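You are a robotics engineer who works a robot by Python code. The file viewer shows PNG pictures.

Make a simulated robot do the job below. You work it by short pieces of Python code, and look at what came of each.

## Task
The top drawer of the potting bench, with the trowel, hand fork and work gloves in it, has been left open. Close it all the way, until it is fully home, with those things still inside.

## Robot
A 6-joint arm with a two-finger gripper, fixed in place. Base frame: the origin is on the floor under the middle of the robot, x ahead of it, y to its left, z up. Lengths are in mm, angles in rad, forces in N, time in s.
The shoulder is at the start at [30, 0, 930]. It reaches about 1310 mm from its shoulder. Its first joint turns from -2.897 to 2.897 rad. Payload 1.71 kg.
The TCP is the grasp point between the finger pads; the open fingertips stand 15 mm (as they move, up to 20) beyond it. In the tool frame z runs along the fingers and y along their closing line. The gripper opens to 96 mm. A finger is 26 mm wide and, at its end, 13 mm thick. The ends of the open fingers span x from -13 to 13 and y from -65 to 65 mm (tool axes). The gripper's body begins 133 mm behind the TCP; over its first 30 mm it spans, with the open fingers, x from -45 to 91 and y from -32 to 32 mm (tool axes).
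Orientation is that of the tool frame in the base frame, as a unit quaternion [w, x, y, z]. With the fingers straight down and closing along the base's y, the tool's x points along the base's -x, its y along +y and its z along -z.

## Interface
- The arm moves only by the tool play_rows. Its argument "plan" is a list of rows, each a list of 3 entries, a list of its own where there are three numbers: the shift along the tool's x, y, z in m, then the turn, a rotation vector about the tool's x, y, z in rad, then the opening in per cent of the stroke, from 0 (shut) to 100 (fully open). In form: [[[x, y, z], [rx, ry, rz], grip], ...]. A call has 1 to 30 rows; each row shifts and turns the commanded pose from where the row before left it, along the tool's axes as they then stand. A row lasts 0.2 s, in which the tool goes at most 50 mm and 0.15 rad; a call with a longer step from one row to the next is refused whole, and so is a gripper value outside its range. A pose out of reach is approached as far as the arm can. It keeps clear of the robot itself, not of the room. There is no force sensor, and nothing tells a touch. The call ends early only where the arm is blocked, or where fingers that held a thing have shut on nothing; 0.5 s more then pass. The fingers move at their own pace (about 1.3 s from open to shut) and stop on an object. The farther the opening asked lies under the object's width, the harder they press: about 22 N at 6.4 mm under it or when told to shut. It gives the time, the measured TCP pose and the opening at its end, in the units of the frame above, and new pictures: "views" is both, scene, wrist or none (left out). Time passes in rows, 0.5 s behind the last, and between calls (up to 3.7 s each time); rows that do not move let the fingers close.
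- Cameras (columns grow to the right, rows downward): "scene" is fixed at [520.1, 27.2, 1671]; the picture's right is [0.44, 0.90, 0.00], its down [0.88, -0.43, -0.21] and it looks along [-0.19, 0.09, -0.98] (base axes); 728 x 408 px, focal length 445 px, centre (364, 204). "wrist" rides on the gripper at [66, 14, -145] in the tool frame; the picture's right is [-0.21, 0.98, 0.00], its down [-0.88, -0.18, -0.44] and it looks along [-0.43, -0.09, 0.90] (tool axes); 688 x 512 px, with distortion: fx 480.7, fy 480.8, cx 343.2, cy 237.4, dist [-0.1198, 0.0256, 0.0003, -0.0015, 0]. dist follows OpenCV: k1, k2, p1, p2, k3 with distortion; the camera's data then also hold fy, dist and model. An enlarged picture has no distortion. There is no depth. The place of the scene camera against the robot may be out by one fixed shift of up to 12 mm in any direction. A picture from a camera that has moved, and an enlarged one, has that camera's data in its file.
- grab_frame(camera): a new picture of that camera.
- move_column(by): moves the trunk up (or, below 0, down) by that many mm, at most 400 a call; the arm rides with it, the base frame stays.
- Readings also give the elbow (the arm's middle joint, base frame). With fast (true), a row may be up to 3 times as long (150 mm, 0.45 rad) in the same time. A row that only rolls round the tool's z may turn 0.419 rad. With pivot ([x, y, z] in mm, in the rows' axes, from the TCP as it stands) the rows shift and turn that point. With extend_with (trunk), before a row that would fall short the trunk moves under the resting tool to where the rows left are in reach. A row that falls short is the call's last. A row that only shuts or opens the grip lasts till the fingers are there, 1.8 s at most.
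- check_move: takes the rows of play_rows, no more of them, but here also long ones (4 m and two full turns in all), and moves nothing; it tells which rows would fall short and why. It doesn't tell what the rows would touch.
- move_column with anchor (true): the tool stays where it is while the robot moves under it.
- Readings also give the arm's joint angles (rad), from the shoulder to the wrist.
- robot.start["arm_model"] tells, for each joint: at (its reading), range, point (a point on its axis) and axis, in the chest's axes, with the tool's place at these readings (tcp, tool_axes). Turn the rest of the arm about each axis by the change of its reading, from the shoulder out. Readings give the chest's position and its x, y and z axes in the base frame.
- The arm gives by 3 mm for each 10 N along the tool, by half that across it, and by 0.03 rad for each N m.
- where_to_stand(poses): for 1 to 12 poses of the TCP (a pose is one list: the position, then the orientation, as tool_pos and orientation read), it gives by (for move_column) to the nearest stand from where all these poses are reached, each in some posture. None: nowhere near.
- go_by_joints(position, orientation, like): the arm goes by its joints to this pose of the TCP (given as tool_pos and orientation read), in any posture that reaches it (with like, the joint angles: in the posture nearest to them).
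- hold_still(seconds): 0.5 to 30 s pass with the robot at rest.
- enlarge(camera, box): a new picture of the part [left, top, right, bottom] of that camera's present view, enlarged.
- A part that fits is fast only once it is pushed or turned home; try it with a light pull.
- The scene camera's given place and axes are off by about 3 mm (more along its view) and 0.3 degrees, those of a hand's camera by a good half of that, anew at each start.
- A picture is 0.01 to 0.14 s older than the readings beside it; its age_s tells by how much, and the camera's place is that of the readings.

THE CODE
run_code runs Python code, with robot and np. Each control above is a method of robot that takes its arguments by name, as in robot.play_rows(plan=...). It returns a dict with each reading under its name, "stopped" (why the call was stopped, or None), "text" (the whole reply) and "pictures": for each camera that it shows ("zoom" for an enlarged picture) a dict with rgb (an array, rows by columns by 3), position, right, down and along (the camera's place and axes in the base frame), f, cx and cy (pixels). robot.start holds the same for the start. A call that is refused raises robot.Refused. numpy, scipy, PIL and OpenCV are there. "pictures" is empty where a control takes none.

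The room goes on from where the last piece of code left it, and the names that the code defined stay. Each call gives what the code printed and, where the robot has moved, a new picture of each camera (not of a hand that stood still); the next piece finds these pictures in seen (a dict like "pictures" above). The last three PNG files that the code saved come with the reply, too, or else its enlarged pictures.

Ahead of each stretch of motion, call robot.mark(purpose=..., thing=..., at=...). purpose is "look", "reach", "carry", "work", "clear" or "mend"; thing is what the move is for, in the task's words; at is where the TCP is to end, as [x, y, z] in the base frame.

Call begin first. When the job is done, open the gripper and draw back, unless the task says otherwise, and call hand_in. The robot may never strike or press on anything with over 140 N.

Request:
begin()

```text
The code runs in /workdir/runs/start0.
clock: 0.0
tool_pos: [571.8, 180.9, 1078.2]
orientation: [0.0, 0.0, 1.0, 0.001]
finger_gap: 95.9
joint angles: [-0.351, 0.009, 0.0, 1.773, -0.01, 1.559, 0.351]
elbow: [33.6, -0.9, 1428.2]
trunk travel left (down, up): [-97.0, 293.0]
chest position: [14.2, -5.9, 930.5]
chest axes: [[0.9999, -0.0001, -0.0154], [0.0002, 1.0, 0.0072], [0.0154, -0.0072, 0.9999]]
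at 0 s; pictures: scene, wrist
```

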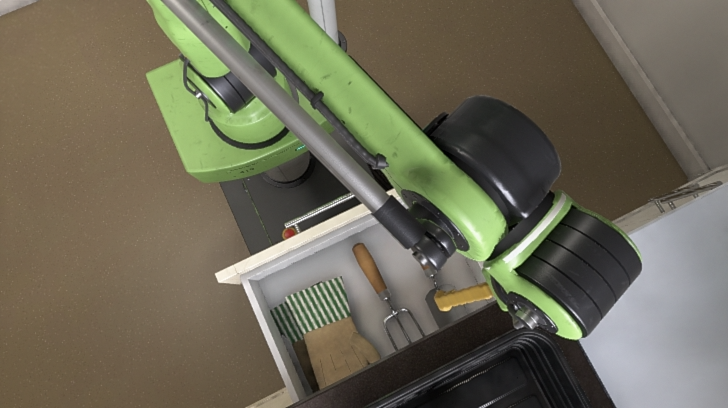

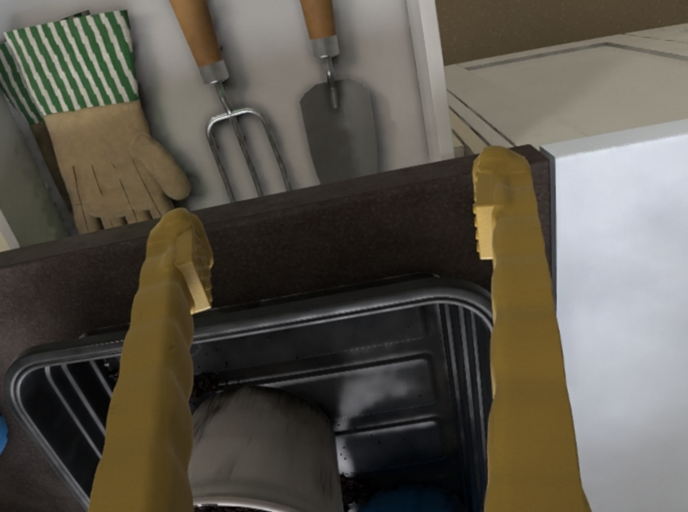

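```python
from PIL import Image
s=robot.start
for k,v in s.items():
    if k!='pictures': print(k, v)
for c,p in s['pictures'].items():
    print(c,{k:v for k,v in p.items() if k!='rgb'})
Image.fromarray(s['pictures']['scene']['rgb']).resize((1456,816),Image.LANCZOS).save('scene0.png')
Image.fromarray(s['pictures']['wrist']['rgb']).resize((1376,1024),Image.LANCZOS).save('wrist0.png')
z=robot.enlarge(camera='scene',box=[200,150,500,408])
Image.fromarray(z['pictures']['zoom']['rgb']).save('z0.png')
print(z['text'])
```

```text
stopped None
text clock: 0.0
tool_pos: [571.8, 180.9, 1078.2]
orientation: [0.0, 0.0, 1.0, 0.001]
finger_gap: 95.9
joint angles: [-0.351, 0.009, 0.0, 1.773, -0.01, 1.559, 0.351]
elbow: [33.6, -0.9, 1428.2]
trunk travel left (down, up): [-97.0, 293.0]
chest position: [14.2, -5.9, 930.5]
chest axes: [[0.9999, -0.0001, -0.0154], [0.0002, 1.0, 0.0072], [0.0154, -0.0072, 0.9999]]
clock 0.0
tool_pos [571.8, 180.9, 1078.2]
orientation [0.0, 0.0, 1.0, 0.001]
finger_gap 95.9
joint angles [-0.351, 0.009, 0.0, 1.773, -0.01, 1.559, 0.351]
elbow [33.6, -0.9, 1428.2]
trunk travel left (down, up) [-97.0, 293.0]
chest position [14.2, -5.9, 930.5]
chest axes [[0.9999, -0.0001, -0.0154], [0.0002, 1.0, 0.0072], [0.0154, -0.0072, 0.9999]]
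arm_model {'at': [-0.35046, 0.00803, 0.0, 1.77308, -0.00977, 1.55858, 0.35064], 'range': [[-2.86234, 2.86234], [-0.90757, 1.46608], [0.0, 0.0], [0.48869, 2.9147], [-2.86234, 2.86234], [-2.00713, 2.00713], [-3.00197, 3.00197]], 'point': [[18.4, 5.4, -178.8], [15.7, 6.7, -0.8], [14.5, 8.2, 148.9], [11.7, 11.6, 498.3], [437.1, 165.9, 411.2], [531.0, 200.2, 412.4], [533.0, 199.4, 347.4]], 'axis': [[0.0154, -0.0072, -0.9999], [0.0, 0.0, 0.0], [0.0, 0.0, 0.0], [0.0, 0.0, 0.0], [0.9392, 0.3433, 0.012], [-0.343, 0.9391, -0.0219], [0.0302, -0.0122, -0.9995]], 'slides': [False, False, False, False, False, False, False], 'tcp': [538.6, 197.2, 160.5], 'tool_axes': [[-0.9996, -0.0001, -0.0302], [0.0003, 0.9999, -0.0122], [0.0302, -0.0122, -0.9995]]}
scene {'position': array([ 520.1,   27.2, 1671. ]), 'right': array([0.4403, 0.8979, 0.    ]), 'down': array([ 0.8779, -0.4305, -0.2095]), 'along': array([-0.1881,  0.0922, -0.9778]), 'f': 444.6, 'cx': 364.0, 'cy': 204.0, 'age_s': 0.104}
wrist {'position': array([ 506.6,  194.5, 1222.8]), 'right': array([0.2059, 0.9786, 0.0013]), 'down': array([ 0.8766, -0.185 ,  0.4443]), 'along': array([ 0.435 , -0.0903, -0.8959]), 'f': 480.7, 'cx': 343.2, 'cy': 237.4, 'fy': 480.8, 'dist': array([-0.1198,  0.0256,  0.0003, -0.0015,  0.    ]), 'model': 'radial', 'age_s': 0.045}
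1.58 times; it has an f, cx and cy of its own
at 0 s; pictures: scene0.png, wrist0.png, z0.png
```

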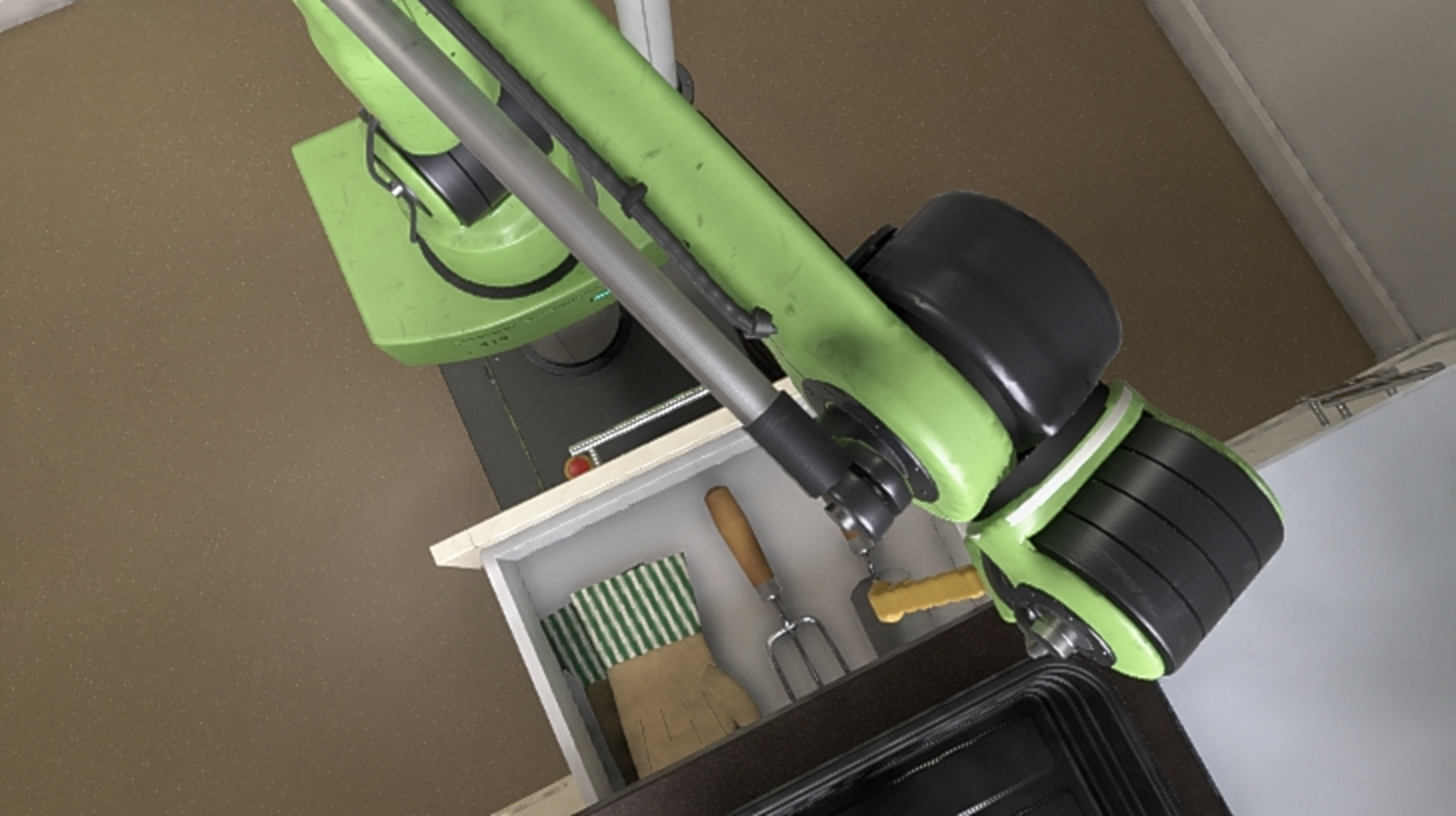

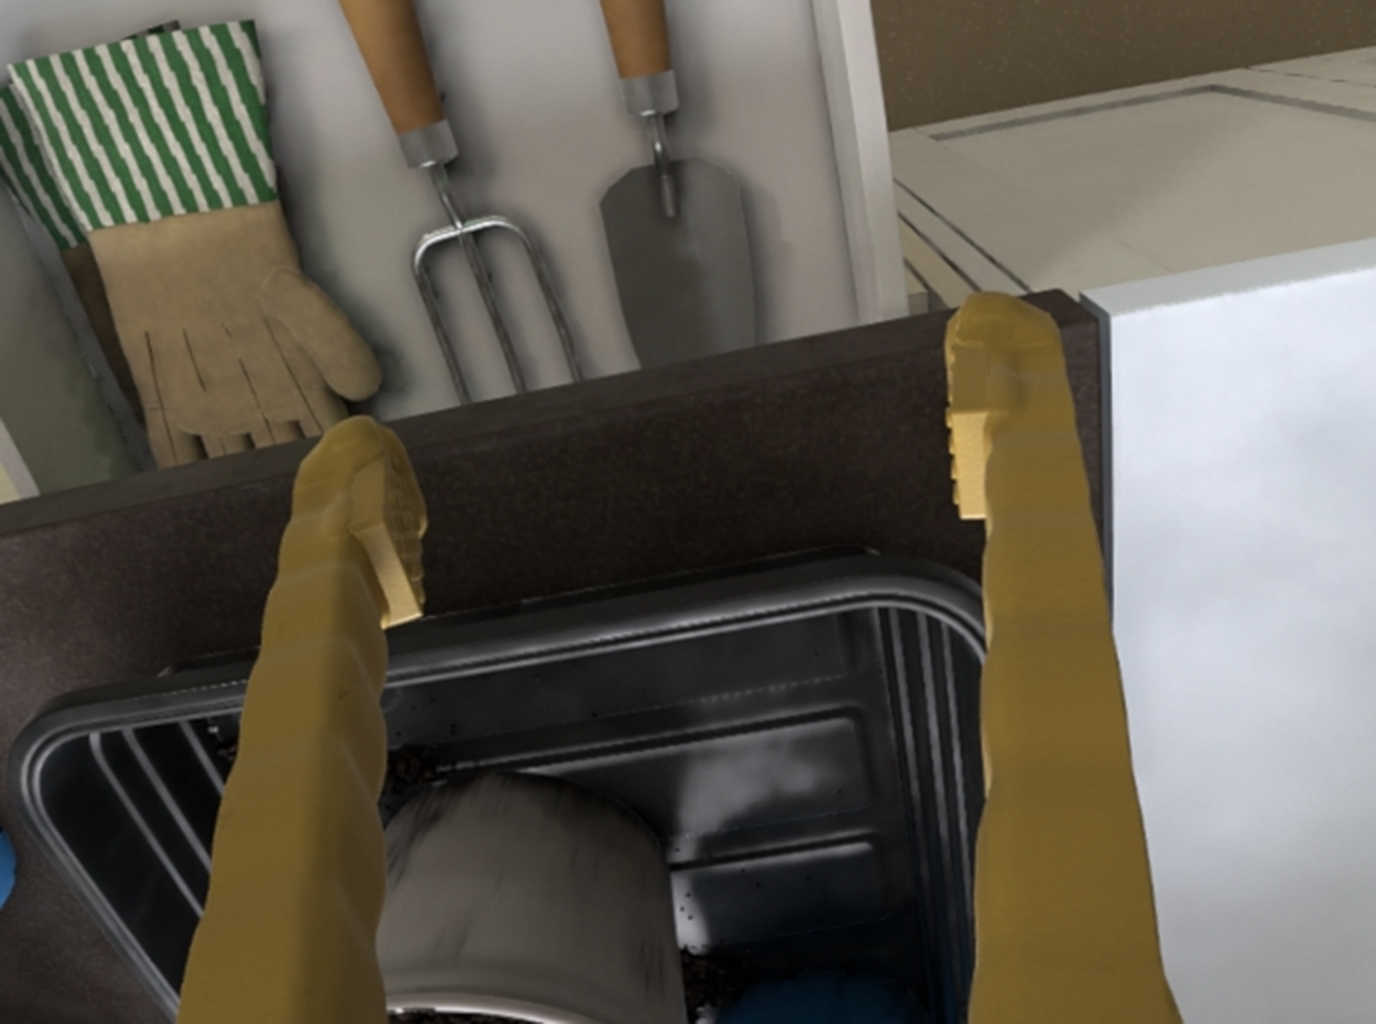

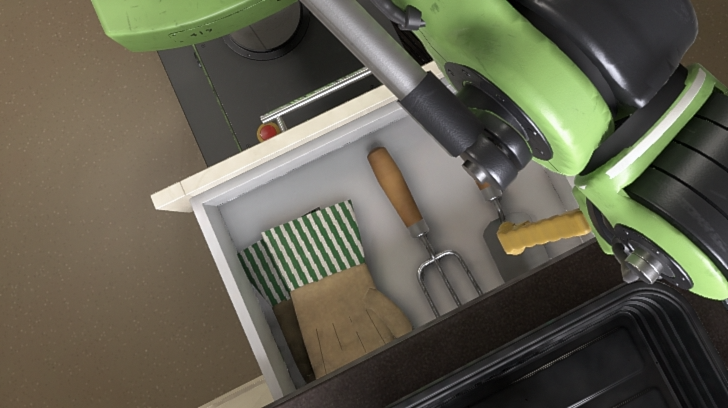

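```python
import cv2
def zoom(cam,box,name):
    z=robot.enlarge(camera=cam,box=box)['pictures']['zoom']
    Image.fromarray(z['rgb']).save(name); print(name,z['rgb'].shape,z['f'],z['cx'],z['cy']); return z
zA=zoom('scene',[200,190,380,291],'zA.png')
zB=zoom('scene',[230,307,410,408],'zB.png')
zC=zoom('scene',[350,250,530,351],'zC.png')
```

```text
zA.png (408, 728, 3) 1795.9 662.9 56.6
zB.png (408, 728, 3) 1795.9 541.7 -416.1
zC.png (408, 728, 3) 1795.9 57.0 -185.8
at 0 s; pictures: zA.png, zB.png, zC.png
```

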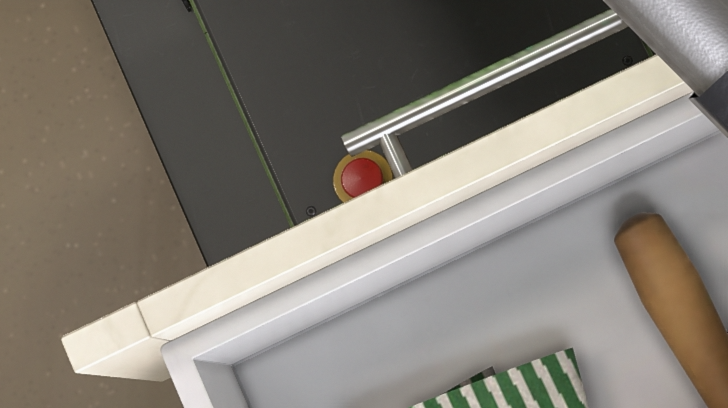

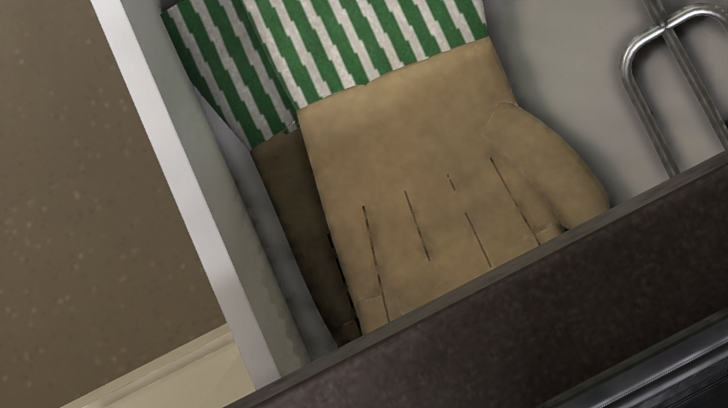

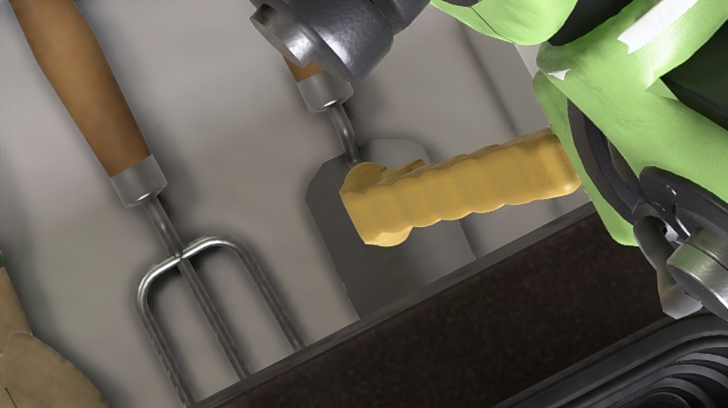

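```python
def ray(p,u,v):
    if 'dist' in p and p.get('dist') is not None:
        K=np.array([[p['f'],0,p['cx']],[0,p.get('fy',p['f']),p['cy']],[0,0,1]])
        x,y=cv2.undistortPoints(np.array([[[u,v]]],float),K,np.array(p['dist'],float))[0,0]
    else:
        x=(u-p['cx'])/p['f']; y=(v-p['cy'])/p['f']
    d=np.array(p['right'])*x+np.array(p['down'])*y+np.array(p['along'])
    return np.array(p['position'],float),d/np.linalg.norm(d)
def tri(*rs):
    A=np.zeros((3,3));b=np.zeros(3)
    for o,d in rs:
        M=np.eye(3)-np.outer(d,d);A+=M;b+=M@o
    x=np.linalg.solve(A,b)
    return x.round(1),[round(float(np.linalg.norm(np.cross(x-o,d))),1) for o,d in rs]
def onz(r,z):
    o,d=r;return (o+d*(z-o[2])/d[2]).round(1)
def proj(p,X):
    d=np.array(X,float)-p['position'];x=d@p['right']/(d@p['along']);y=d@p['down']/(d@p['along'])
    if p.get('dist') is not None:
        k1,k2,p1,p2,k3=p['dist'];r2=x*x+y*y;k=1+k1*r2+k2*r2*r2
        x,y=x*k+2*p1*x*y+p2*(r2+2*x*x),y*k+p1*(r2+2*y*y)+2*p2*x*y
    return np.array([p['cx']+p['f']*x,p['cy']+p.get('fy',p['f'])*y])
S=s['pictures']['scene'];W=s['pictures']['wrist']
print('fork cross',tri(ray(zC,181,257),ray(W,462/2,228/2)))
print('fork ferrule',tri(ray(zC,146,198),ray(W,433/2,163/2)))
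print('trowel ferrule',tri(ray(zC,332,103),ray(W,653/2,112/2)))
print('glove cuff corner',tri(ray(zA,573,349),ray(W,253/2,20/2)))
print('glove cuff/leather R',tri(ray(zB,488,37),ray(W,277/2,201/2)))
print('glove cuff/leather L',tri(ray(zB,298,111),ray(W,88/2,233/2)))
for z in (800,850,880,900,920,950):
    print(z,'edge scene',onz(ray(zB,245,408),z),onz(ray(zC,590,215),z),'wrist',onz(ray(W,0,535/2),z),onz(ray(W,940/2,338/2),z))
for z in (750,800,850,880):
    print(z,'front',[onz(ray(zA,*q),z) for q in [(62,338),(77,373),(655,56),(690,94)]],'handle',[onz(ray(zA,*q),z-60) for q in [(347,144),(620,21)]])
```

```text
fork cross (array([574.8,  70.4, 767. ]), [3.2, 3.2])
fork ferrule (array([542.1,  67.2, 770.4]), [3.3, 3.3])
trowel ferrule (array([541.7, 170.8, 772.6]), [3.5, 3.5])
glove cuff corner (array([463.2,   6.6, 767.8]), [3.1, 3.1])
glove cuff/leather R (array([541.3,  -9.9, 772.7]), [3.6, 3.6])
glove cuff/leather L (array([ 532.4, -106.7,  775.8]), [3.9, 3.9])
800 edge scene [ 635.3 -178.6  800. ] [637.8 250.4 800. ] wrist [ 671.  -216.7  800. ] [666.9 281.6 800. ]
850 edge scene [ 628.7 -166.7  850. ] [631.1 237.6 850. ] wrist [ 651.5 -168.1  850. ] [647.9 271.3 850. ]
880 edge scene [ 624.7 -159.7  880. ] [627.  229.9 880. ] wrist [ 639.9 -138.9  880. ] [636.6 265.1 880. ]
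900 edge scene [ 622.1 -154.9  900. ] [624.3 224.8 900. ] wrist [ 632.1 -119.5  900. ] [629. 261. 900.]
920 edge scene [ 619.4 -150.2  920. ] [621.6 219.7 920. ] wrist [ 624.3 -100.   920. ] [621.4 256.9 920. ]
950 edge scene [ 615.4 -143.1  950. ] [617.6 212.  950. ] wrist [612.6 -70.8 950. ] [610.  250.7 950. ]
750 front [array([ 339.8, -224. ,  750. ]), array([ 359.4, -223.8,  750. ]), array([340.8, 110.5, 750. ]), array([367.1, 118. , 750. ])] handle [array([298.9, -58.9, 690. ]), array([302.4, 107.1, 690. ])]
800 front [array([ 349.6, -210.4,  800. ]), array([ 368.1, -210.2,  800. ]), array([350.5, 105.9, 800. ]), array([375.4, 113. , 800. ])] handle [array([310.1, -54.5, 740. ]), array([313.5, 103. , 740. ])]
850 front [array([ 359.4, -196.8,  850. ]), array([ 376.8, -196.6,  850. ]), array([360.3, 101.4, 850. ]), array([383.7, 108.1, 850. ])] handle [array([321.4, -50.1, 790. ]), array([324.6,  98.9, 790. ])]
880 front [array([ 365.2, -188.6,  880. ]), array([ 382.1, -188.4,  880. ]), array([366.1,  98.7, 880. ]), array([388.7, 105.1, 880. ])] handle [array([328.2, -47.5, 820. ]), array([331.3,  96.5, 820. ])]
at 0 s; pictures: none, as the robot has not moved
```

```python
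wA=zoom('wrist',[380,0,688,230],'wA.png')
wB=zoom('wrist',[0,100,230,290],'wB.png')
zD=zoom('scene',[560,130,728,260],'zD.png')
```

```text
wA.png (510, 688, 3) 963.2 -73.8 523.9
wB.png (510, 688, 3) 1205.7 947.6 369.6
zD.png (408, 728, 3) 1395.2 -414.4 232.2
at 0 s; pictures: wA.png, wB.png, zD.png
```

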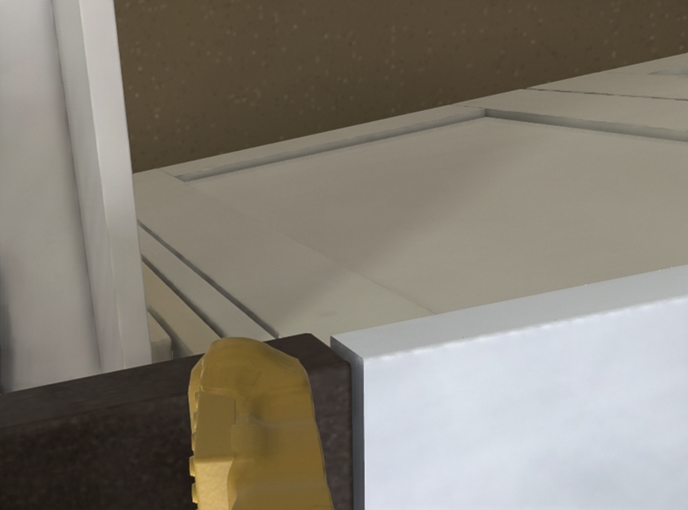

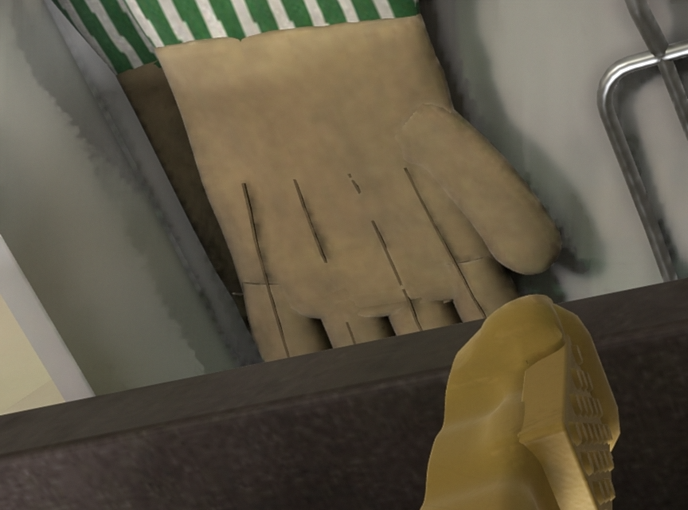

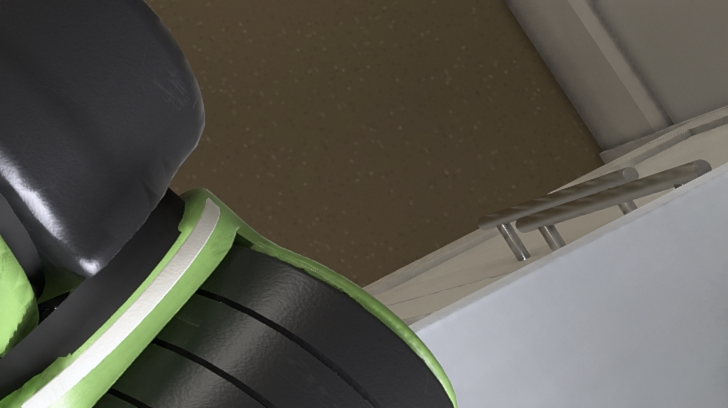

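```python
from scipy.spatial.transform import Rotation as Ro, Slerp
for z in (820,840,860,880):
    print(z,'left outer scene',onz(ray(zB,91,0),z),onz(ray(zB,253,388),z),onz(ray(zA,162,347),z),'wrist',onz(ray(wB,0,297),z),onz(ray(wB,65,401),z),'| right outer',onz(ray(wA,116,0),z),onz(ray(wA,151,360),z))
print('chest plate',[onz(ray(S,u/2,v/2),740) for u,v in [(375,345),(500,330),(640,262)]])
def Rq(q): return Ro.from_quat([q[1],q[2],q[3],q[0]])
def qR(R): q=R.as_quat(); return [q[3],q[0],q[1],q[2]]
R0=Rq([0,0,1,0])
def tilt(deg): return Ro.from_euler('y',-deg,degrees=True)*R0
print(tilt(15).as_matrix().round(3))
def rows_from(p0,Rr0,poses):
    rows=[];p=np.array(p0,float);R=Rr0
    for q,Rn,g in poses:
        q=np.array(q,float)
        rows.append([(R.inv().apply(q-p)/1000).tolist(),(R.inv()*Rn).as_rotvec().tolist(),float(g)]);p=q;R=Rn
    return rows
p0=np.array(s['tool_pos']);Rs=Rq(s['orientation'])
for t in (0,10,15,20,25):
    r=robot.check_move(plan=rows_from(p0,Rs,[([285,40,930],tilt(t),0),([285,40,795],tilt(t),0),([605,40,795],tilt(t),0)]))
    print(t,r['text'])
```

```text
820 left outer scene [ 441.2 -165.9  820. ] [ 626.7 -167.3  820. ] [ 378.  -164.5  820. ] wrist [ 602.7 -175.4  820. ] [ 646.3 -174.7  820. ] | right outer [506.2 266.5 820. ] [645.1 264.8 820. ]
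840 left outer scene [ 443.  -161.4  840. ] [ 624.2 -162.7  840. ] [ 381.3 -160.   840. ] wrist [ 597.9 -157.1  840. ] [ 639.4 -156.4  840. ] | right outer [506.2 262.9 840. ] [638.2 261.3 840. ]
860 left outer scene [ 444.9 -156.8  860. ] [ 621.7 -158.1  860. ] [ 384.7 -155.5  860. ] wrist [ 593.2 -138.7  860. ] [ 632.5 -138.1  860. ] | right outer [506.2 259.3 860. ] [631.3 257.8 860. ]
880 left outer scene [ 446.7 -152.3  880. ] [ 619.2 -153.6  880. ] [ 388.  -150.9  880. ] wrist [ 588.4 -120.3  880. ] [ 625.5 -119.7  880. ] | right outer [506.2 255.7 880. ] [624.5 254.4 880. ]
chest plate [array([ 109.1, -198.8,  740. ]), array([153.3, -70.1, 740. ]), array([149.2, 100.3, 740. ])]
[[-0.966  0.     0.259]
 [ 0.     1.     0.   ]
 [-0.259  0.    -0.966]]
0 every row is in reach
10 every row is in reach
15 every row is in reach
20 would fall short: row 2 (row 2: the arm would meet the robot's body; short by 7.0 mm and 0.0 rad; another posture of the arm reaches the last pose; with extend_with the robot looks for a place from which the rows are in reach)
25 would fall short: row 1, 2, 3 (row 1: joint 2 at its end (1 is at the shoulder); short by 6.0 mm and 0.0 rad; another posture of the arm reaches the last pose; with extend_with the robot looks for a place from which the rows are in reach)
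at 0 s; pictures: scene, wrist
```

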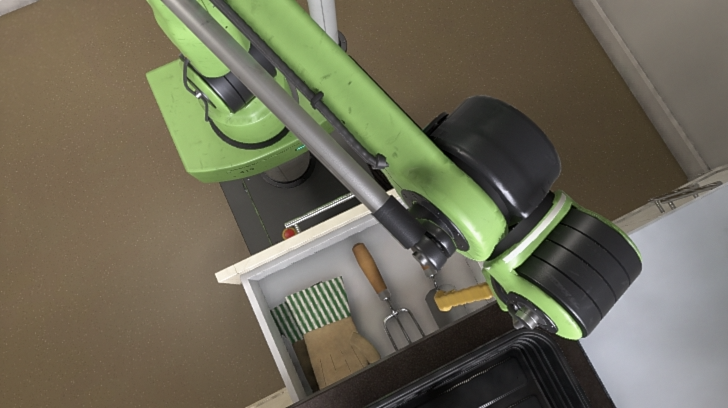

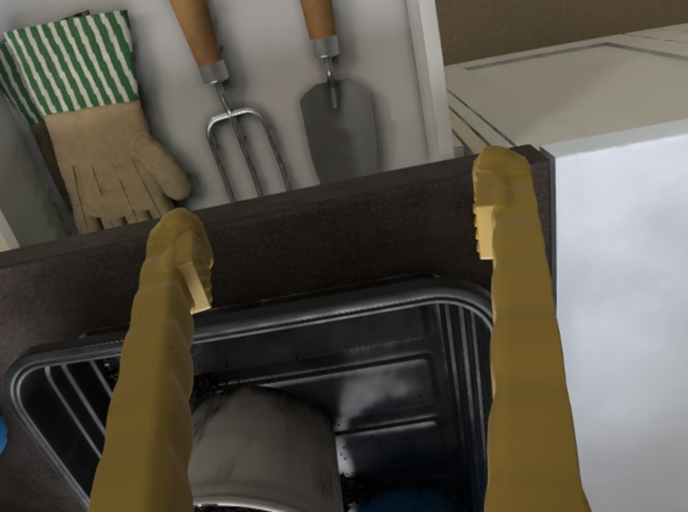

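```python
def ease(n):
    t=np.arange(1,n+1)/n
    return 0.5-0.5*np.cos(np.pi*t)
def bez(P,t):
    P=[np.array(p,float) for p in P]
    while len(P)>1: P=[(1-t)*a+t*b for a,b in zip(P[:-1],P[1:])]
    return P[0]
def path(P,Ra,Rb,ga,gb,n):
    sl=Slerp([0,1],Ro.concatenate([Ra,Rb]))
    return [(bez(P,t),sl(min(t,1)),ga+(gb-ga)*min(1,(i+1)/(0.7*n))) for i,t in enumerate(ease(n))]
A=np.array([285,50,895.]);RA=tilt(12)
poses=path([p0,[310,60,1020],A],Rs,RA,100,0,15)
plan=rows_from(p0,Rs,poses)
print(max(np.linalg.norm(r[0]) for r in plan))
c=robot.check_move(plan=plan);print(c['text'])
if 'every row' in c['text']:
    robot.mark(purpose='reach',thing='top drawer handle',at=A.tolist())
    r1=robot.play_rows(plan=plan,views='both');print(r1['text'])
```

```text
0.042881605630151504
every row is in reach
clock: 3.5
tool_pos: [287.3, 50.9, 895.0]
orientation: [0.105, 0.0, 0.994, -0.001]
finger_gap: 0.0
joint angles: [-0.276, -0.689, 0.0, 1.96, -0.063, 1.368, 0.283]
elbow: [-275.7, -86.8, 1313.8]
joints allow a turn about the tool's z of: [2.618, -3.142]
trunk travel left (down, up): [-97.0, 293.0]
chest position: [2.6, -6.3, 930.2]
chest axes: [[1.0, -0.0002, -0.0024], [0.0002, 1.0, 0.0056], [0.0024, -0.0056, 1.0]]
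at 3 s; pictures: scene, wrist
```

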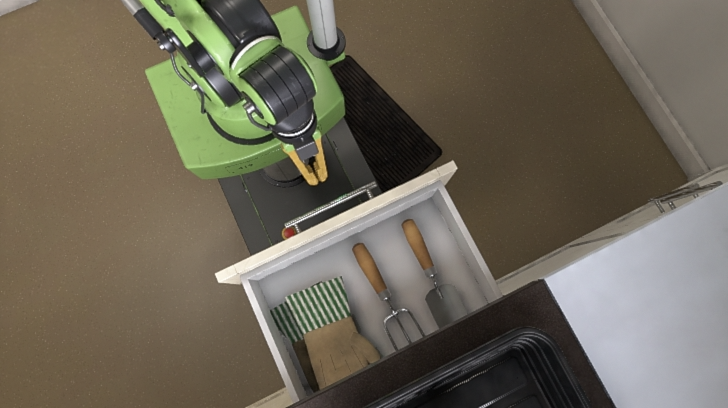

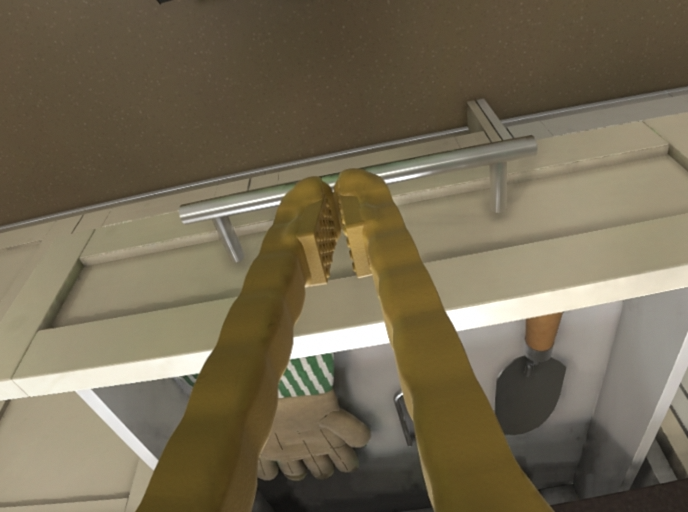

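```python
S1=seen['scene'];W1=seen['wrist']
print({k:v for k,v in W1.items() if k!='rgb'})
sA=zoom('scene',[270,140,470,252],'sA.png')
w1A=zoom('wrist',[420,70,688,270],'w1A.png')
w1B=zoom('wrist',[0,180,320,420],'w1B.png')
```

```text
{'position': array([ 190.7,   63.9, 1022. ]), 'right': array([0.2024, 0.9785, 0.0414]), 'down': array([ 0.7656, -0.1844,  0.6164]), 'along': array([ 0.6106, -0.093 , -0.7864]), 'f': 480.7, 'cx': 343.2, 'cy': 237.4, 'fy': 480.8, 'dist': array([-0.1198,  0.0256,  0.0003, -0.0015,  0.    ]), 'model': 'radial', 'age_s': 0.024}
sA.png (408, 728, 3) 1618.2 342.2 233.1
w1A.png (510, 688, 3) 1112.3 -178.7 424.6
w1B.png (510, 688, 3) 949.5 732.1 120.5
at 3 s; pictures: sA.png, w1A.png, w1B.png
```

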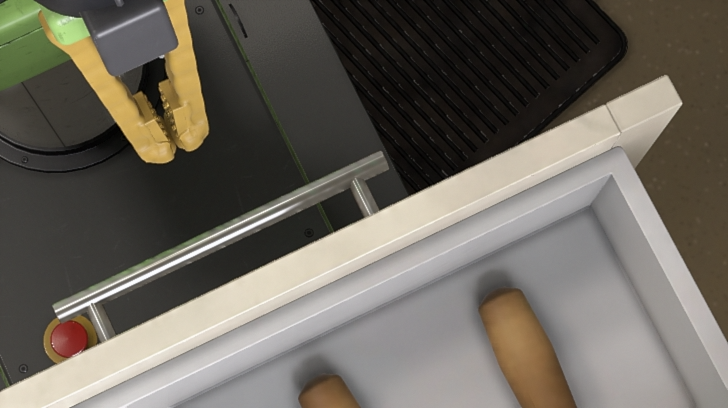

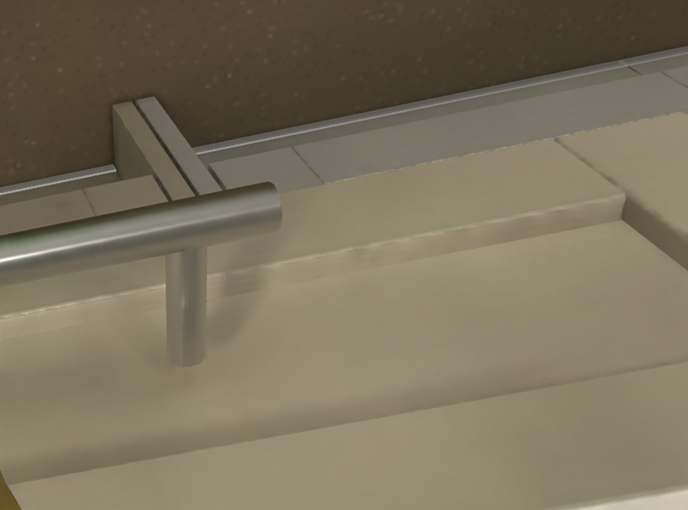

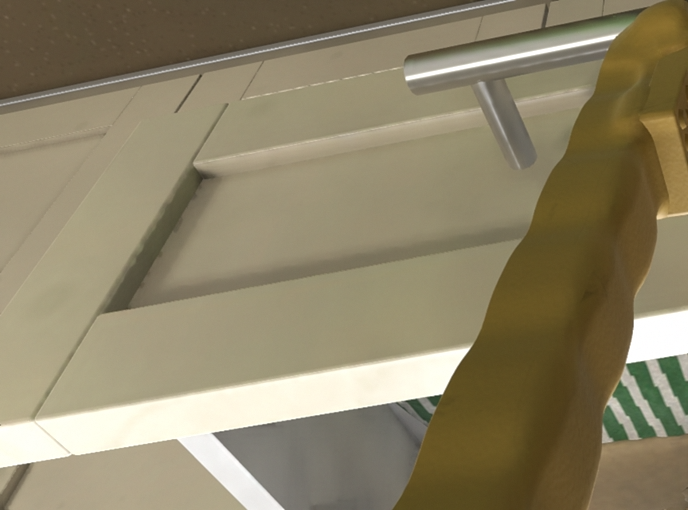

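```python
w1C=zoom('wrist',[420,312,688,512],'w1C.png')
w1D=zoom('wrist',[0,312,268,512],'w1D.png')
sB=zoom('scene',[430,220,630,332],'sB.png')
```

```text
w1C.png (510, 688, 3) 1067.9 -167.9 -166.8
w1D.png (510, 688, 3) 1077.9 851.6 -168.2
sB.png (408, 728, 3) 1618.2 -240.2 -58.1
at 3 s; pictures: w1C.png, w1D.png, sB.png
```

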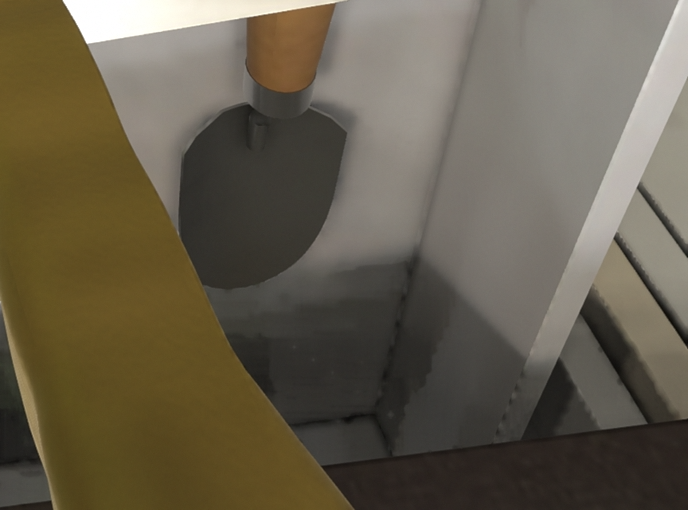

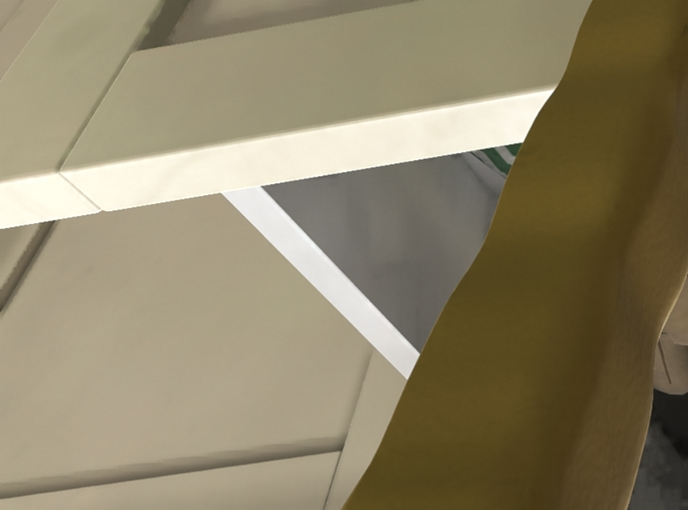

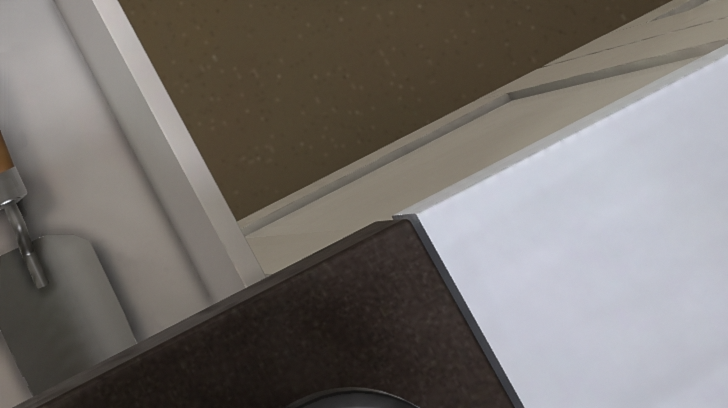

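```python
print('handle R end',tri(ray(sA,385,161),ray(w1A,278,206)))
print('handle L end',tri(ray(sA,56,312),ray(w1B,408,75)))
print('front top seam L outer',tri(ray(zA,136,303),ray(w1D,60,172)))
print('front top seam L inner',tri(ray(zA,151,337),ray(w1D,103,211)))
print('trowel right shoulder ww',tri(ray(W,740/2,178/2),ray(w1C,348,132)), 'left shoulder',tri(ray(W,600/2,203/2),ray(w1C,182,153)))
print('trowel left shoulder sw',tri(ray(zC,305,190),ray(w1C,182,153)),tri(ray(zC,305,190),ray(W,600/2,203/2)))
print('glove ww',tri(ray(W,277/2,201/2),ray(W1,333,391)))
print('counter corner',tri(ray(sB,411,219),ray(wA,350,363)),'white',tri(ray(sB,417,214),ray(wA,364,360)))
print('door panel corner',tri(ray(sB,507,93),ray(wA,485,108)))
Rn=Rq(r1['orientation']);tip=np.array(r1['tool_pos'])+Rn.apply([0,0,15]);print('tip',tip,proj(sA,tip),proj(W1,tip),proj(sA,tip+Rn.apply([-13,0,0])))
for z in (860,870,880,890,900):
    print(z,'counter lower edge',onz(ray(w1C,330,465),z),onz(ray(w1C,687,421),z),onz(ray(wA,0,394),z),onz(ray(wA,310,333),z),onz(ray(wB,0,415),z))
```

```text
handle R end (array([326.1, 149.2, 800.2]), [0.6, 0.6])
handle L end (array([324.4, -48.6, 801.4]), [1.4, 1.4])
front top seam L outer (array([ 364.6, -154.7,  867.5]), [2.4, 2.4])
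front top seam L inner (array([ 381.1, -154.8,  867.5]), [2.1, 2.1])
trowel right shoulder ww (array([582.5, 203.9, 769.6]), [0.6, 0.6]) left shoulder (array([580.3, 138.3, 769. ]), [0.3, 0.3])
trowel left shoulder sw (array([569.6, 136.8, 776.1]), [0.8, 0.8]) (array([573.4, 138.6, 784.2]), [4.7, 4.7])
glove ww (array([544.4,  -7.5, 778.2]), [0.5, 0.5])
counter corner (array([622.6, 307.2, 926. ]), [0.8, 0.8]) white (array([621.4, 310.2, 928.7]), [1.2, 1.2])
door panel corner (array([652.3, 658.4, 319.8]), [1.0, 1.0])
tip [290.43403973  50.870152   880.33109056] [184.29723419 141.82306434] [347.54982409 213.67438729] [194.45767852 162.32463805]
860 counter lower edge [656.8 166.2 860. ] [658.  294.3 860. ] [632.8 198.2 860. ] [633.2 318.6 860. ] [ 632.8 -162.6  860. ]
870 counter lower edge [628.1 159.9 870. ] [629.1 280.1 870. ] [629.4 198.1 870. ] [629.8 315.1 870. ] [ 629.3 -152.8  870. ]
880 counter lower edge [599.3 153.6 880. ] [600.3 265.9 880. ] [625.9 198.  880. ] [626.3 311.7 880. ] [ 625.8 -142.9  880. ]
890 counter lower edge [570.5 147.3 890. ] [571.4 251.7 890. ] [622.4 197.9 890. ] [622.8 308.3 890. ] [ 622.4 -133.1  890. ]
900 counter lower edge [541.7 140.9 900. ] [542.6 237.4 900. ] [618.9 197.8 900. ] [619.3 304.9 900. ] [ 618.9 -123.2  900. ]
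at 3 s; pictures: none, as the robot has not moved
```

```python
from scipy.optimize import least_squares
obs={'hR':[(sA,385,161,1),(w1A,278,206,0)],'hL':[(sA,56,312,1),(w1B,408,75,0)],
'seamO':[(zA,136,303,1),(w1D,60,172,0)],'seamI':[(zA,151,337,1),(w1D,103,211,0)],
'fork':[(zC,181,257,1),(W,231,114,0)],'ff':[(zC,146,198,1),(W,216.5,81.5,0)],'tf':[(zC,332,103,1),(W,326.5,56,0)],
'cuff':[(zA,573,349,1),(W,126.5,10,0)],'gR':[(zB,488,37,1),(W,138.5,100.5,0),(W1,333,391,0)],
'tL':[(zC,305,190,1),(W,300,101.5,0),(w1C,182,153,0)],'cc':[(sB,417,214,1),(wA,364,360,0)],'dp':[(sB,507,93,1),(wA,485,108,0)]}
def rays(o,sh): 
    return [(ray(p,u,v)[0]+sh*k,ray(p,u,v)[1]) for p,u,v,k in o]
def trix(rs):
    A=sum(np.eye(3)-np.outer(d,d) for o,d in rs);b=sum((np.eye(3)-np.outer(d,d))@o for o,d in rs);return np.linalg.solve(A,b)
def res(sh):
    out=[sh/8]
    for o in obs.values():
        rs=rays(o,sh);x=trix(rs);out+=[np.cross(x-a,d) for a,d in rs]
    return np.concatenate(out)
sh=least_squares(res,np.zeros(3)).x;print(sh)
for k,o in obs.items(): print(k,tri(*rays(o,sh)))
def onx(r,x):
    o,d=r;return (o+d*(x-o[0])/d[0]).round(1)
print('front bottom',onx(ray(w1A,556,139),369),onx(ray(w1B,228,102),369),'top',onx(ray(w1B,36,420),369))
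print('post foot',onz(ray(w1A,186,358),795),onz(ray(w1B,526,162),795))
print('bar dia',47/1112.3*np.dot(np.array([330,150,795])-W1['position'],W1['along']))
```

```text
[7.04060919 1.27094064 3.34842486]
hR (array([330.7, 152.1, 792.7]), [0.6, 0.6])
hL (array([328.5, -49.8, 795.6]), [0.4, 0.4])
seamO (array([ 368.9, -156.7,  864.4]), [0.2, 0.2])
seamI (array([ 385.6, -156.7,  864.3]), [0.1, 0.1])
fork (array([578.6,  70.8, 764.8]), [0.5, 0.5])
ff (array([545.7,  67.9, 770.4]), [0.3, 0.3])
tf (array([545.3, 171.8, 770.7]), [0.1, 0.1])
cuff (array([466.9,   8.1, 771.6]), [0.3, 0.3])
gR (array([544.7,  -8.2, 777.6]), [1.0, 1.0, 0.5])
tL (array([578.5, 138.8, 770.6]), [1.9, 1.5, 1.2])
cc (array([633. , 322.8, 899.4]), [0.2, 0.2])
dp (array([669. , 709. , 219.4]), [0.1, 0.1])
front bottom [369.  259.4 723.4] [ 369.  -158.5  722.4] top [ 369.  -156.2  864.3]
post foot [367.6 130.9 795. ] [368.  -28.7 795. ]
bar dia 10.798721352153198
at 3 s; pictures: none, as the robot has not moved
```

```python
B=np.array([299,50.5,784.])
plan=rows_from(A,RA,path([A,[285,50,800],B],RA,RA,0,0,7))
c=robot.check_move(plan=plan);print(c['text'])
if 'every row' in c['text']:
    robot.mark(purpose='reach',thing='top drawer handle',at=B.tolist())
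    r2=robot.play_rows(plan=plan,views='both');print(r2['text'])
```

```text
every row is in reach
clock: 6.2
tool_pos: [295.7, 52.1, 785.1]
orientation: [0.106, 0.0, 0.994, -0.001]
finger_gap: 0.0
joint angles: [-0.274, -0.328, 0.0, 2.506, -0.065, 1.363, 0.281]
elbow: [-126.4, -42.1, 1401.7]
joints allow a turn about the tool's z of: [2.618, -3.142]
trunk travel left (down, up): [-97.0, 293.0]
chest position: [6.7, -6.4, 930.0]
chest axes: [[1.0, -0.0004, -0.0074], [0.0004, 1.0, 0.0057], [0.0074, -0.0057, 1.0]]
at 6 s; pictures: scene, wrist
```

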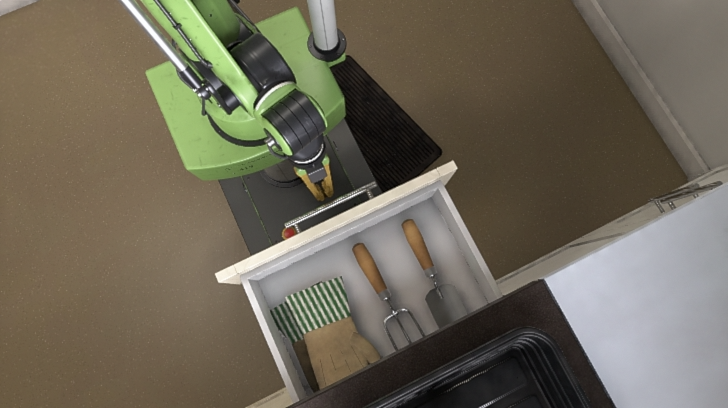

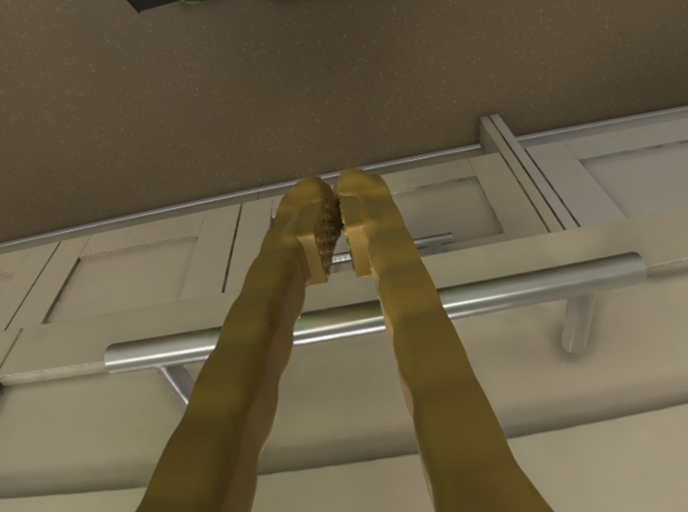

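```python
W2=seen['wrist']
w2A=zoom('wrist',[400,100,688,315],'w2A.png')
w2B=zoom('wrist',[0,180,288,395],'w2B.png')
print('hR',tri(ray(W2,642,267),ray(w1A,278,206)),'hL',tri(ray(W2,107,359),ray(w1B,408,75)))
```

```text
w2A.png (510, 688, 3) 1047.5 -124.2 325.9
w2B.png (510, 688, 3) 1056.5 809.4 135.8
hR (array([328.3, 150.8, 796.8]), [0.4, 0.4]) hL (array([326.7, -49.4, 797.7]), [0.5, 0.5])
at 6 s; pictures: w2A.png, w2B.png
```

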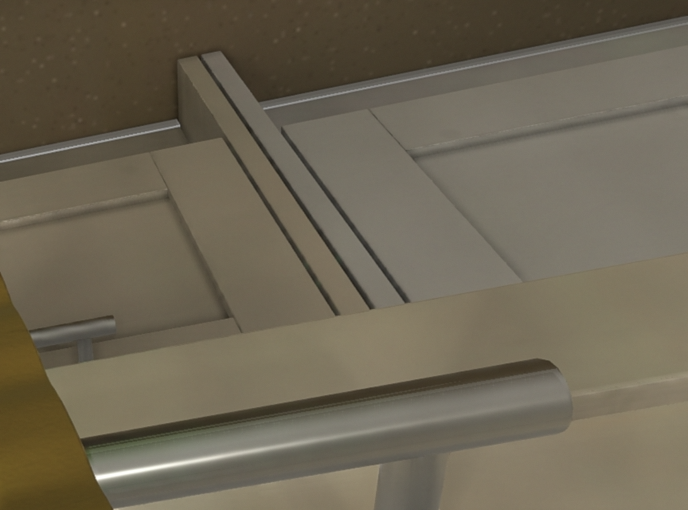

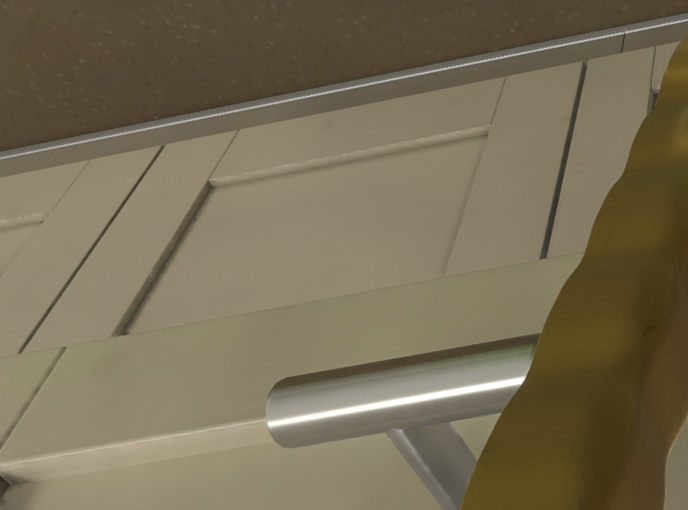

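```python
def ony(r,y):
    o,d=r;return (o+d*(y-o[1])/d[1]).round(1)
print('foot',onz(ray(w2A,180,59),0),onz(ray(w1A,114,105),0),tri(ray(w2A,180,59),ray(w1A,114,105)))
print('low handle',ony(ray(w2A,115,325),149),onx(ray(w2A,115,325),611))
print('low front corner',tri(ray(w2A,222,138),ray(w1A,152,176)),onx(ray(w2A,222,138),651))
print('door corner',tri(ray(w2A,283,127),ray(w1A,210,165)))
print('door panel corner',tri(ray(w2A,409,152),ray(wA,175,178)))
```

```text
foot [668.6 299.7   0. ] [666.9 297.2  -0. ] (array([643.8, 286.5,  49. ]), [0.6, 0.6])
low handle [624.4 149.  413. ] [611.  146.3 428.8]
low front corner (array([656.7, 287. , 171.6]), [0.1, 0.1]) [651.  284.3 180.7]
door corner (array([654.4, 333.3, 177.1]), [0.1, 0.1])
door panel corner (array([670.6, 412.3, 222.4]), [0.8, 0.8])
at 6 s; pictures: none, as the robot has not moved
```

```python
C=np.array([565,49.5,784.])
w=np.array([4,7,9,12,16]+[20]*9+[16,12,8,4],float);t=np.cumsum(w)/w.sum()
plan=rows_from(B,RA,[(B+(C-B)*k,RA,0) for k in t])
c=robot.check_move(plan=plan);print(c['text'])
if 'every row' in c['text']:
    robot.mark(purpose='work',thing='top drawer',at=C.tolist())
    r3=robot.play_rows(plan=plan,views='both');print(r3['text'])
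```

```text
every row is in reach
clock: 10.1
tool_pos: [559.5, 52.3, 785.0]
orientation: [0.105, 0.0, 0.994, -0.001]
finger_gap: 0.0
joint angles: [-0.127, 0.211, 0.0, 2.539, -0.037, 1.347, 0.131]
elbow: [132.4, 12.2, 1419.3]
joints allow a turn about the tool's z of: [2.793, -2.967]
trunk travel left (down, up): [-97.0, 293.0]
chest position: [15.3, -6.7, 929.5]
chest axes: [[0.9999, 0.0, -0.0154], [0.0001, 1.0, 0.0072], [0.0154, -0.0072, 0.9999]]
at 10 s; pictures: scene, wrist
```

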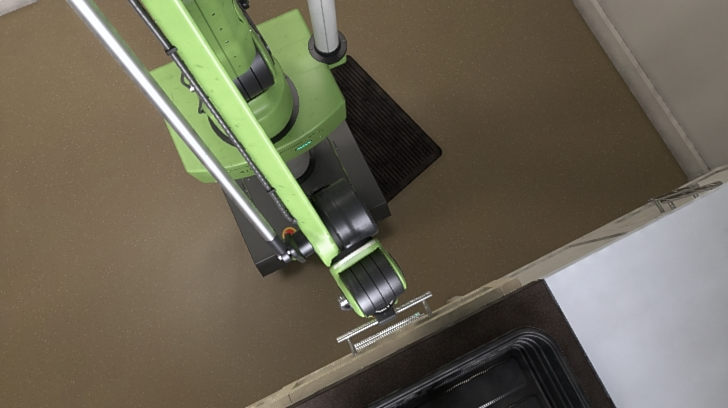

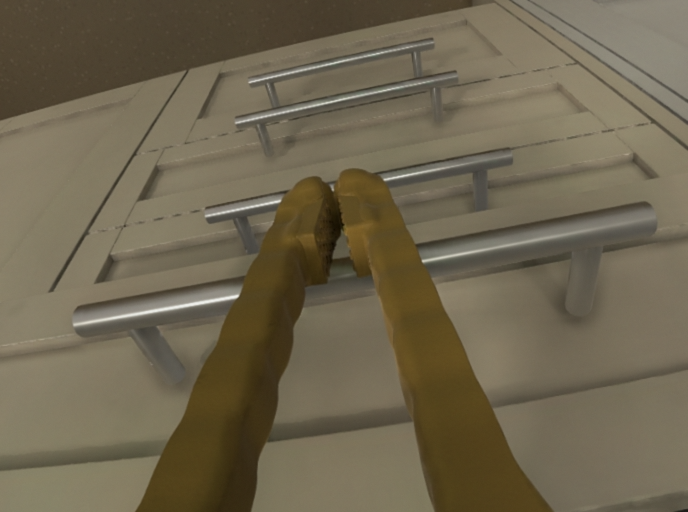

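```python
W3=seen['wrist'];S3=seen['scene']
w3A=zoom('wrist',[400,30,688,245],'w3A.png')
w3B=zoom('wrist',[0,70,370,345],'w3B.png')
s3=zoom('scene',[310,275,470,365],'s3.png')
```

```text
w3A.png (510, 688, 3) 1031.4 -122.3 489.5
w3B.png (510, 688, 3) 829.9 639.1 311.4
s3.png (408, 728, 3) 2015.4 246.1 -321.9
at 10 s; pictures: w3A.png, w3B.png, s3.png
```

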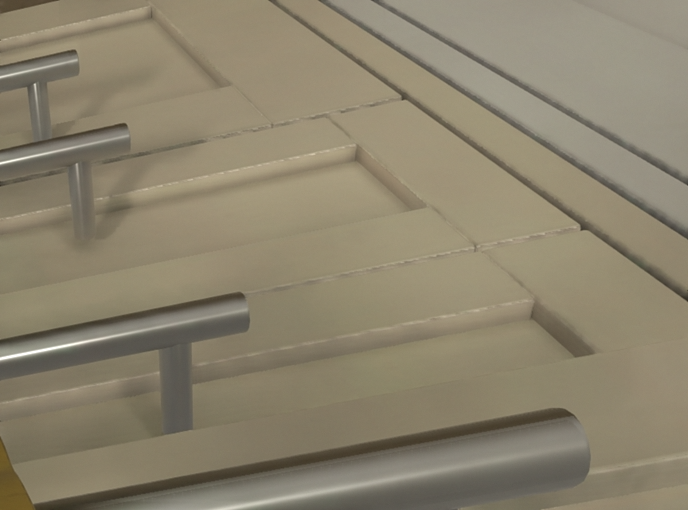

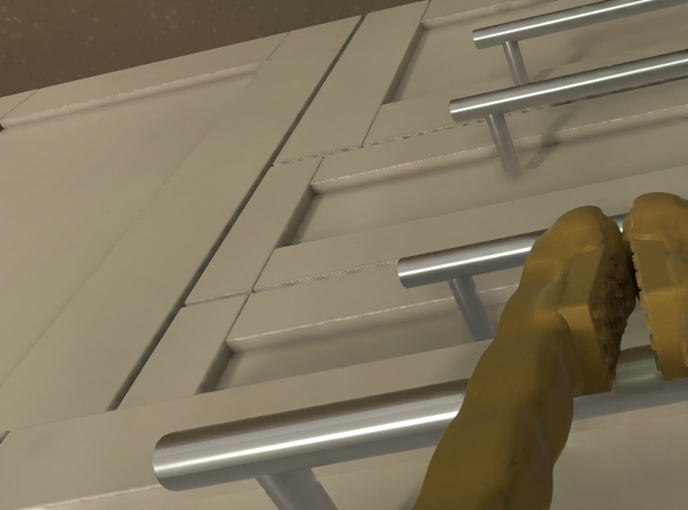

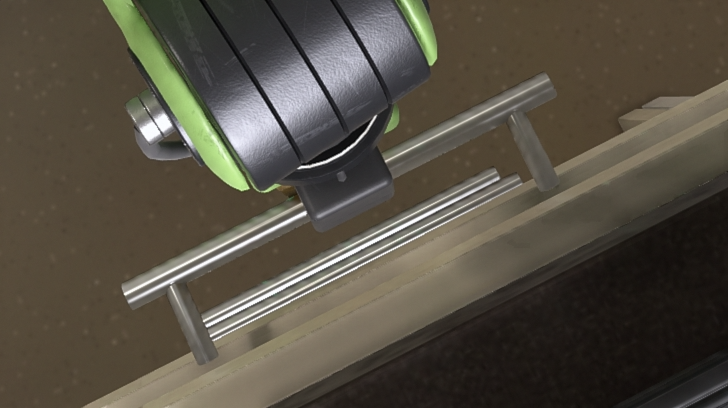

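```python
def bar(rL,rR,L=200.5):
    f=lambda z:np.linalg.norm((rL[0]+rL[1]*(z[0]-rL[0][2])/rL[1][2])-(rR[0]+rR[1]*(z[0]-rR[0][2])/rR[1][2]))-L
    z=least_squares(f,[600.]).x[0];return onz(rL,z),onz(rR,z)
print('top',bar(ray(w3B,157,463),ray(w3A,584,444)))
print('2nd',bar(ray(w3B,400,273),ray(w3A,248,311)))
print('3rd',bar(ray(w3B,452,112),ray(w3A,129,137)))
print('4th',bar(ray(w3B,474,39),ray(w3A,78,62)))
def rs(p,u,v):
    o,d=ray(p,u,v);return o+sh,d
print('scene top',bar(rs(s3,126,297),rs(s3,551,85)))
print('scene 3/4',tri(rs(s3,520,182),ray(w3A,129,137)),tri(rs(s3,498,174),ray(w3A,78,62)))
print('4th ww',tri(ray(w2A,115,325),ray(w3A,78,62)))
```

```text
top (array([570.8, -50.1, 797.4]), array([571.6, 150.4, 797.4]))
2nd (array([628.8, -50.1, 653.5]), array([629.5, 150.4, 653.5]))
3rd (array([630.2, -50.2, 508.9]), array([630.3, 150.3, 508.9]))
4th (array([629.7, -50.3, 405.9]), array([630.6, 150.2, 405.9]))
scene top (array([573.7, -50.4, 795.3]), array([575.2, 150.1, 795.3]))
scene 3/4 (array([630.1, 149.5, 509.8]), [0.6, 0.6]) (array([628.9, 149.3, 411.1]), [0.0, 0.0])
4th ww (array([630.7, 150.3, 405.5]), [0.0, 0.0])
at 10 s; pictures: none, as the robot has not moved
```

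```python
D=C+np.array([61.5,-0.3,0])
w=np.array([4,9,12,12,9,6,4,3,2.5],float);t=np.cumsum(w)/w.sum()
plan=rows_from(C,RA,[(C+(D-C)*k,RA,0) for k in t])
c=robot.check_move(plan=plan);print(c['text'])
if 'every row' in c['text']:
    robot.mark(purpose='work',thing='top drawer',at=[619,52,785])
    r4=robot.play_rows(plan=plan,views='both');print(r4['text'])
    w4A=zoom('wrist',[400,80,688,295],'w4A.png')
    w4B=zoom('wrist',[0,120,370,395],'w4B.png')
    s4=zoom('scene',[310,275,470,365],'s4.png')
```

```text
every row is in reach
clock: 12.1
tool_pos: [618.4, 49.5, 784.5]
orientation: [0.106, 0.0, 0.994, -0.001]
finger_gap: 0.0
joint angles: [-0.11, 0.3, 0.0, 2.501, -0.031, 1.347, 0.113]
elbow: [176.7, 18.0, 1404.3]
joints allow a turn about the tool's z of: [2.793, -2.967]
trunk travel left (down, up): [-97.0, 293.0]
chest position: [12.0, -7.2, 930.6]
chest axes: [[0.9999, -0.0002, -0.0138], [0.0003, 1.0, 0.0069], [0.0138, -0.0069, 0.9999]]
w4A.png (510, 688, 3) 1043.7 -123.9 373.0
w4B.png (510, 688, 3) 830.7 638.6 217.0
s4.png (408, 728, 3) 2015.4 246.1 -321.9
at 12 s; pictures: scene, wrist, w4A.png, w4B.png, s4.png
```

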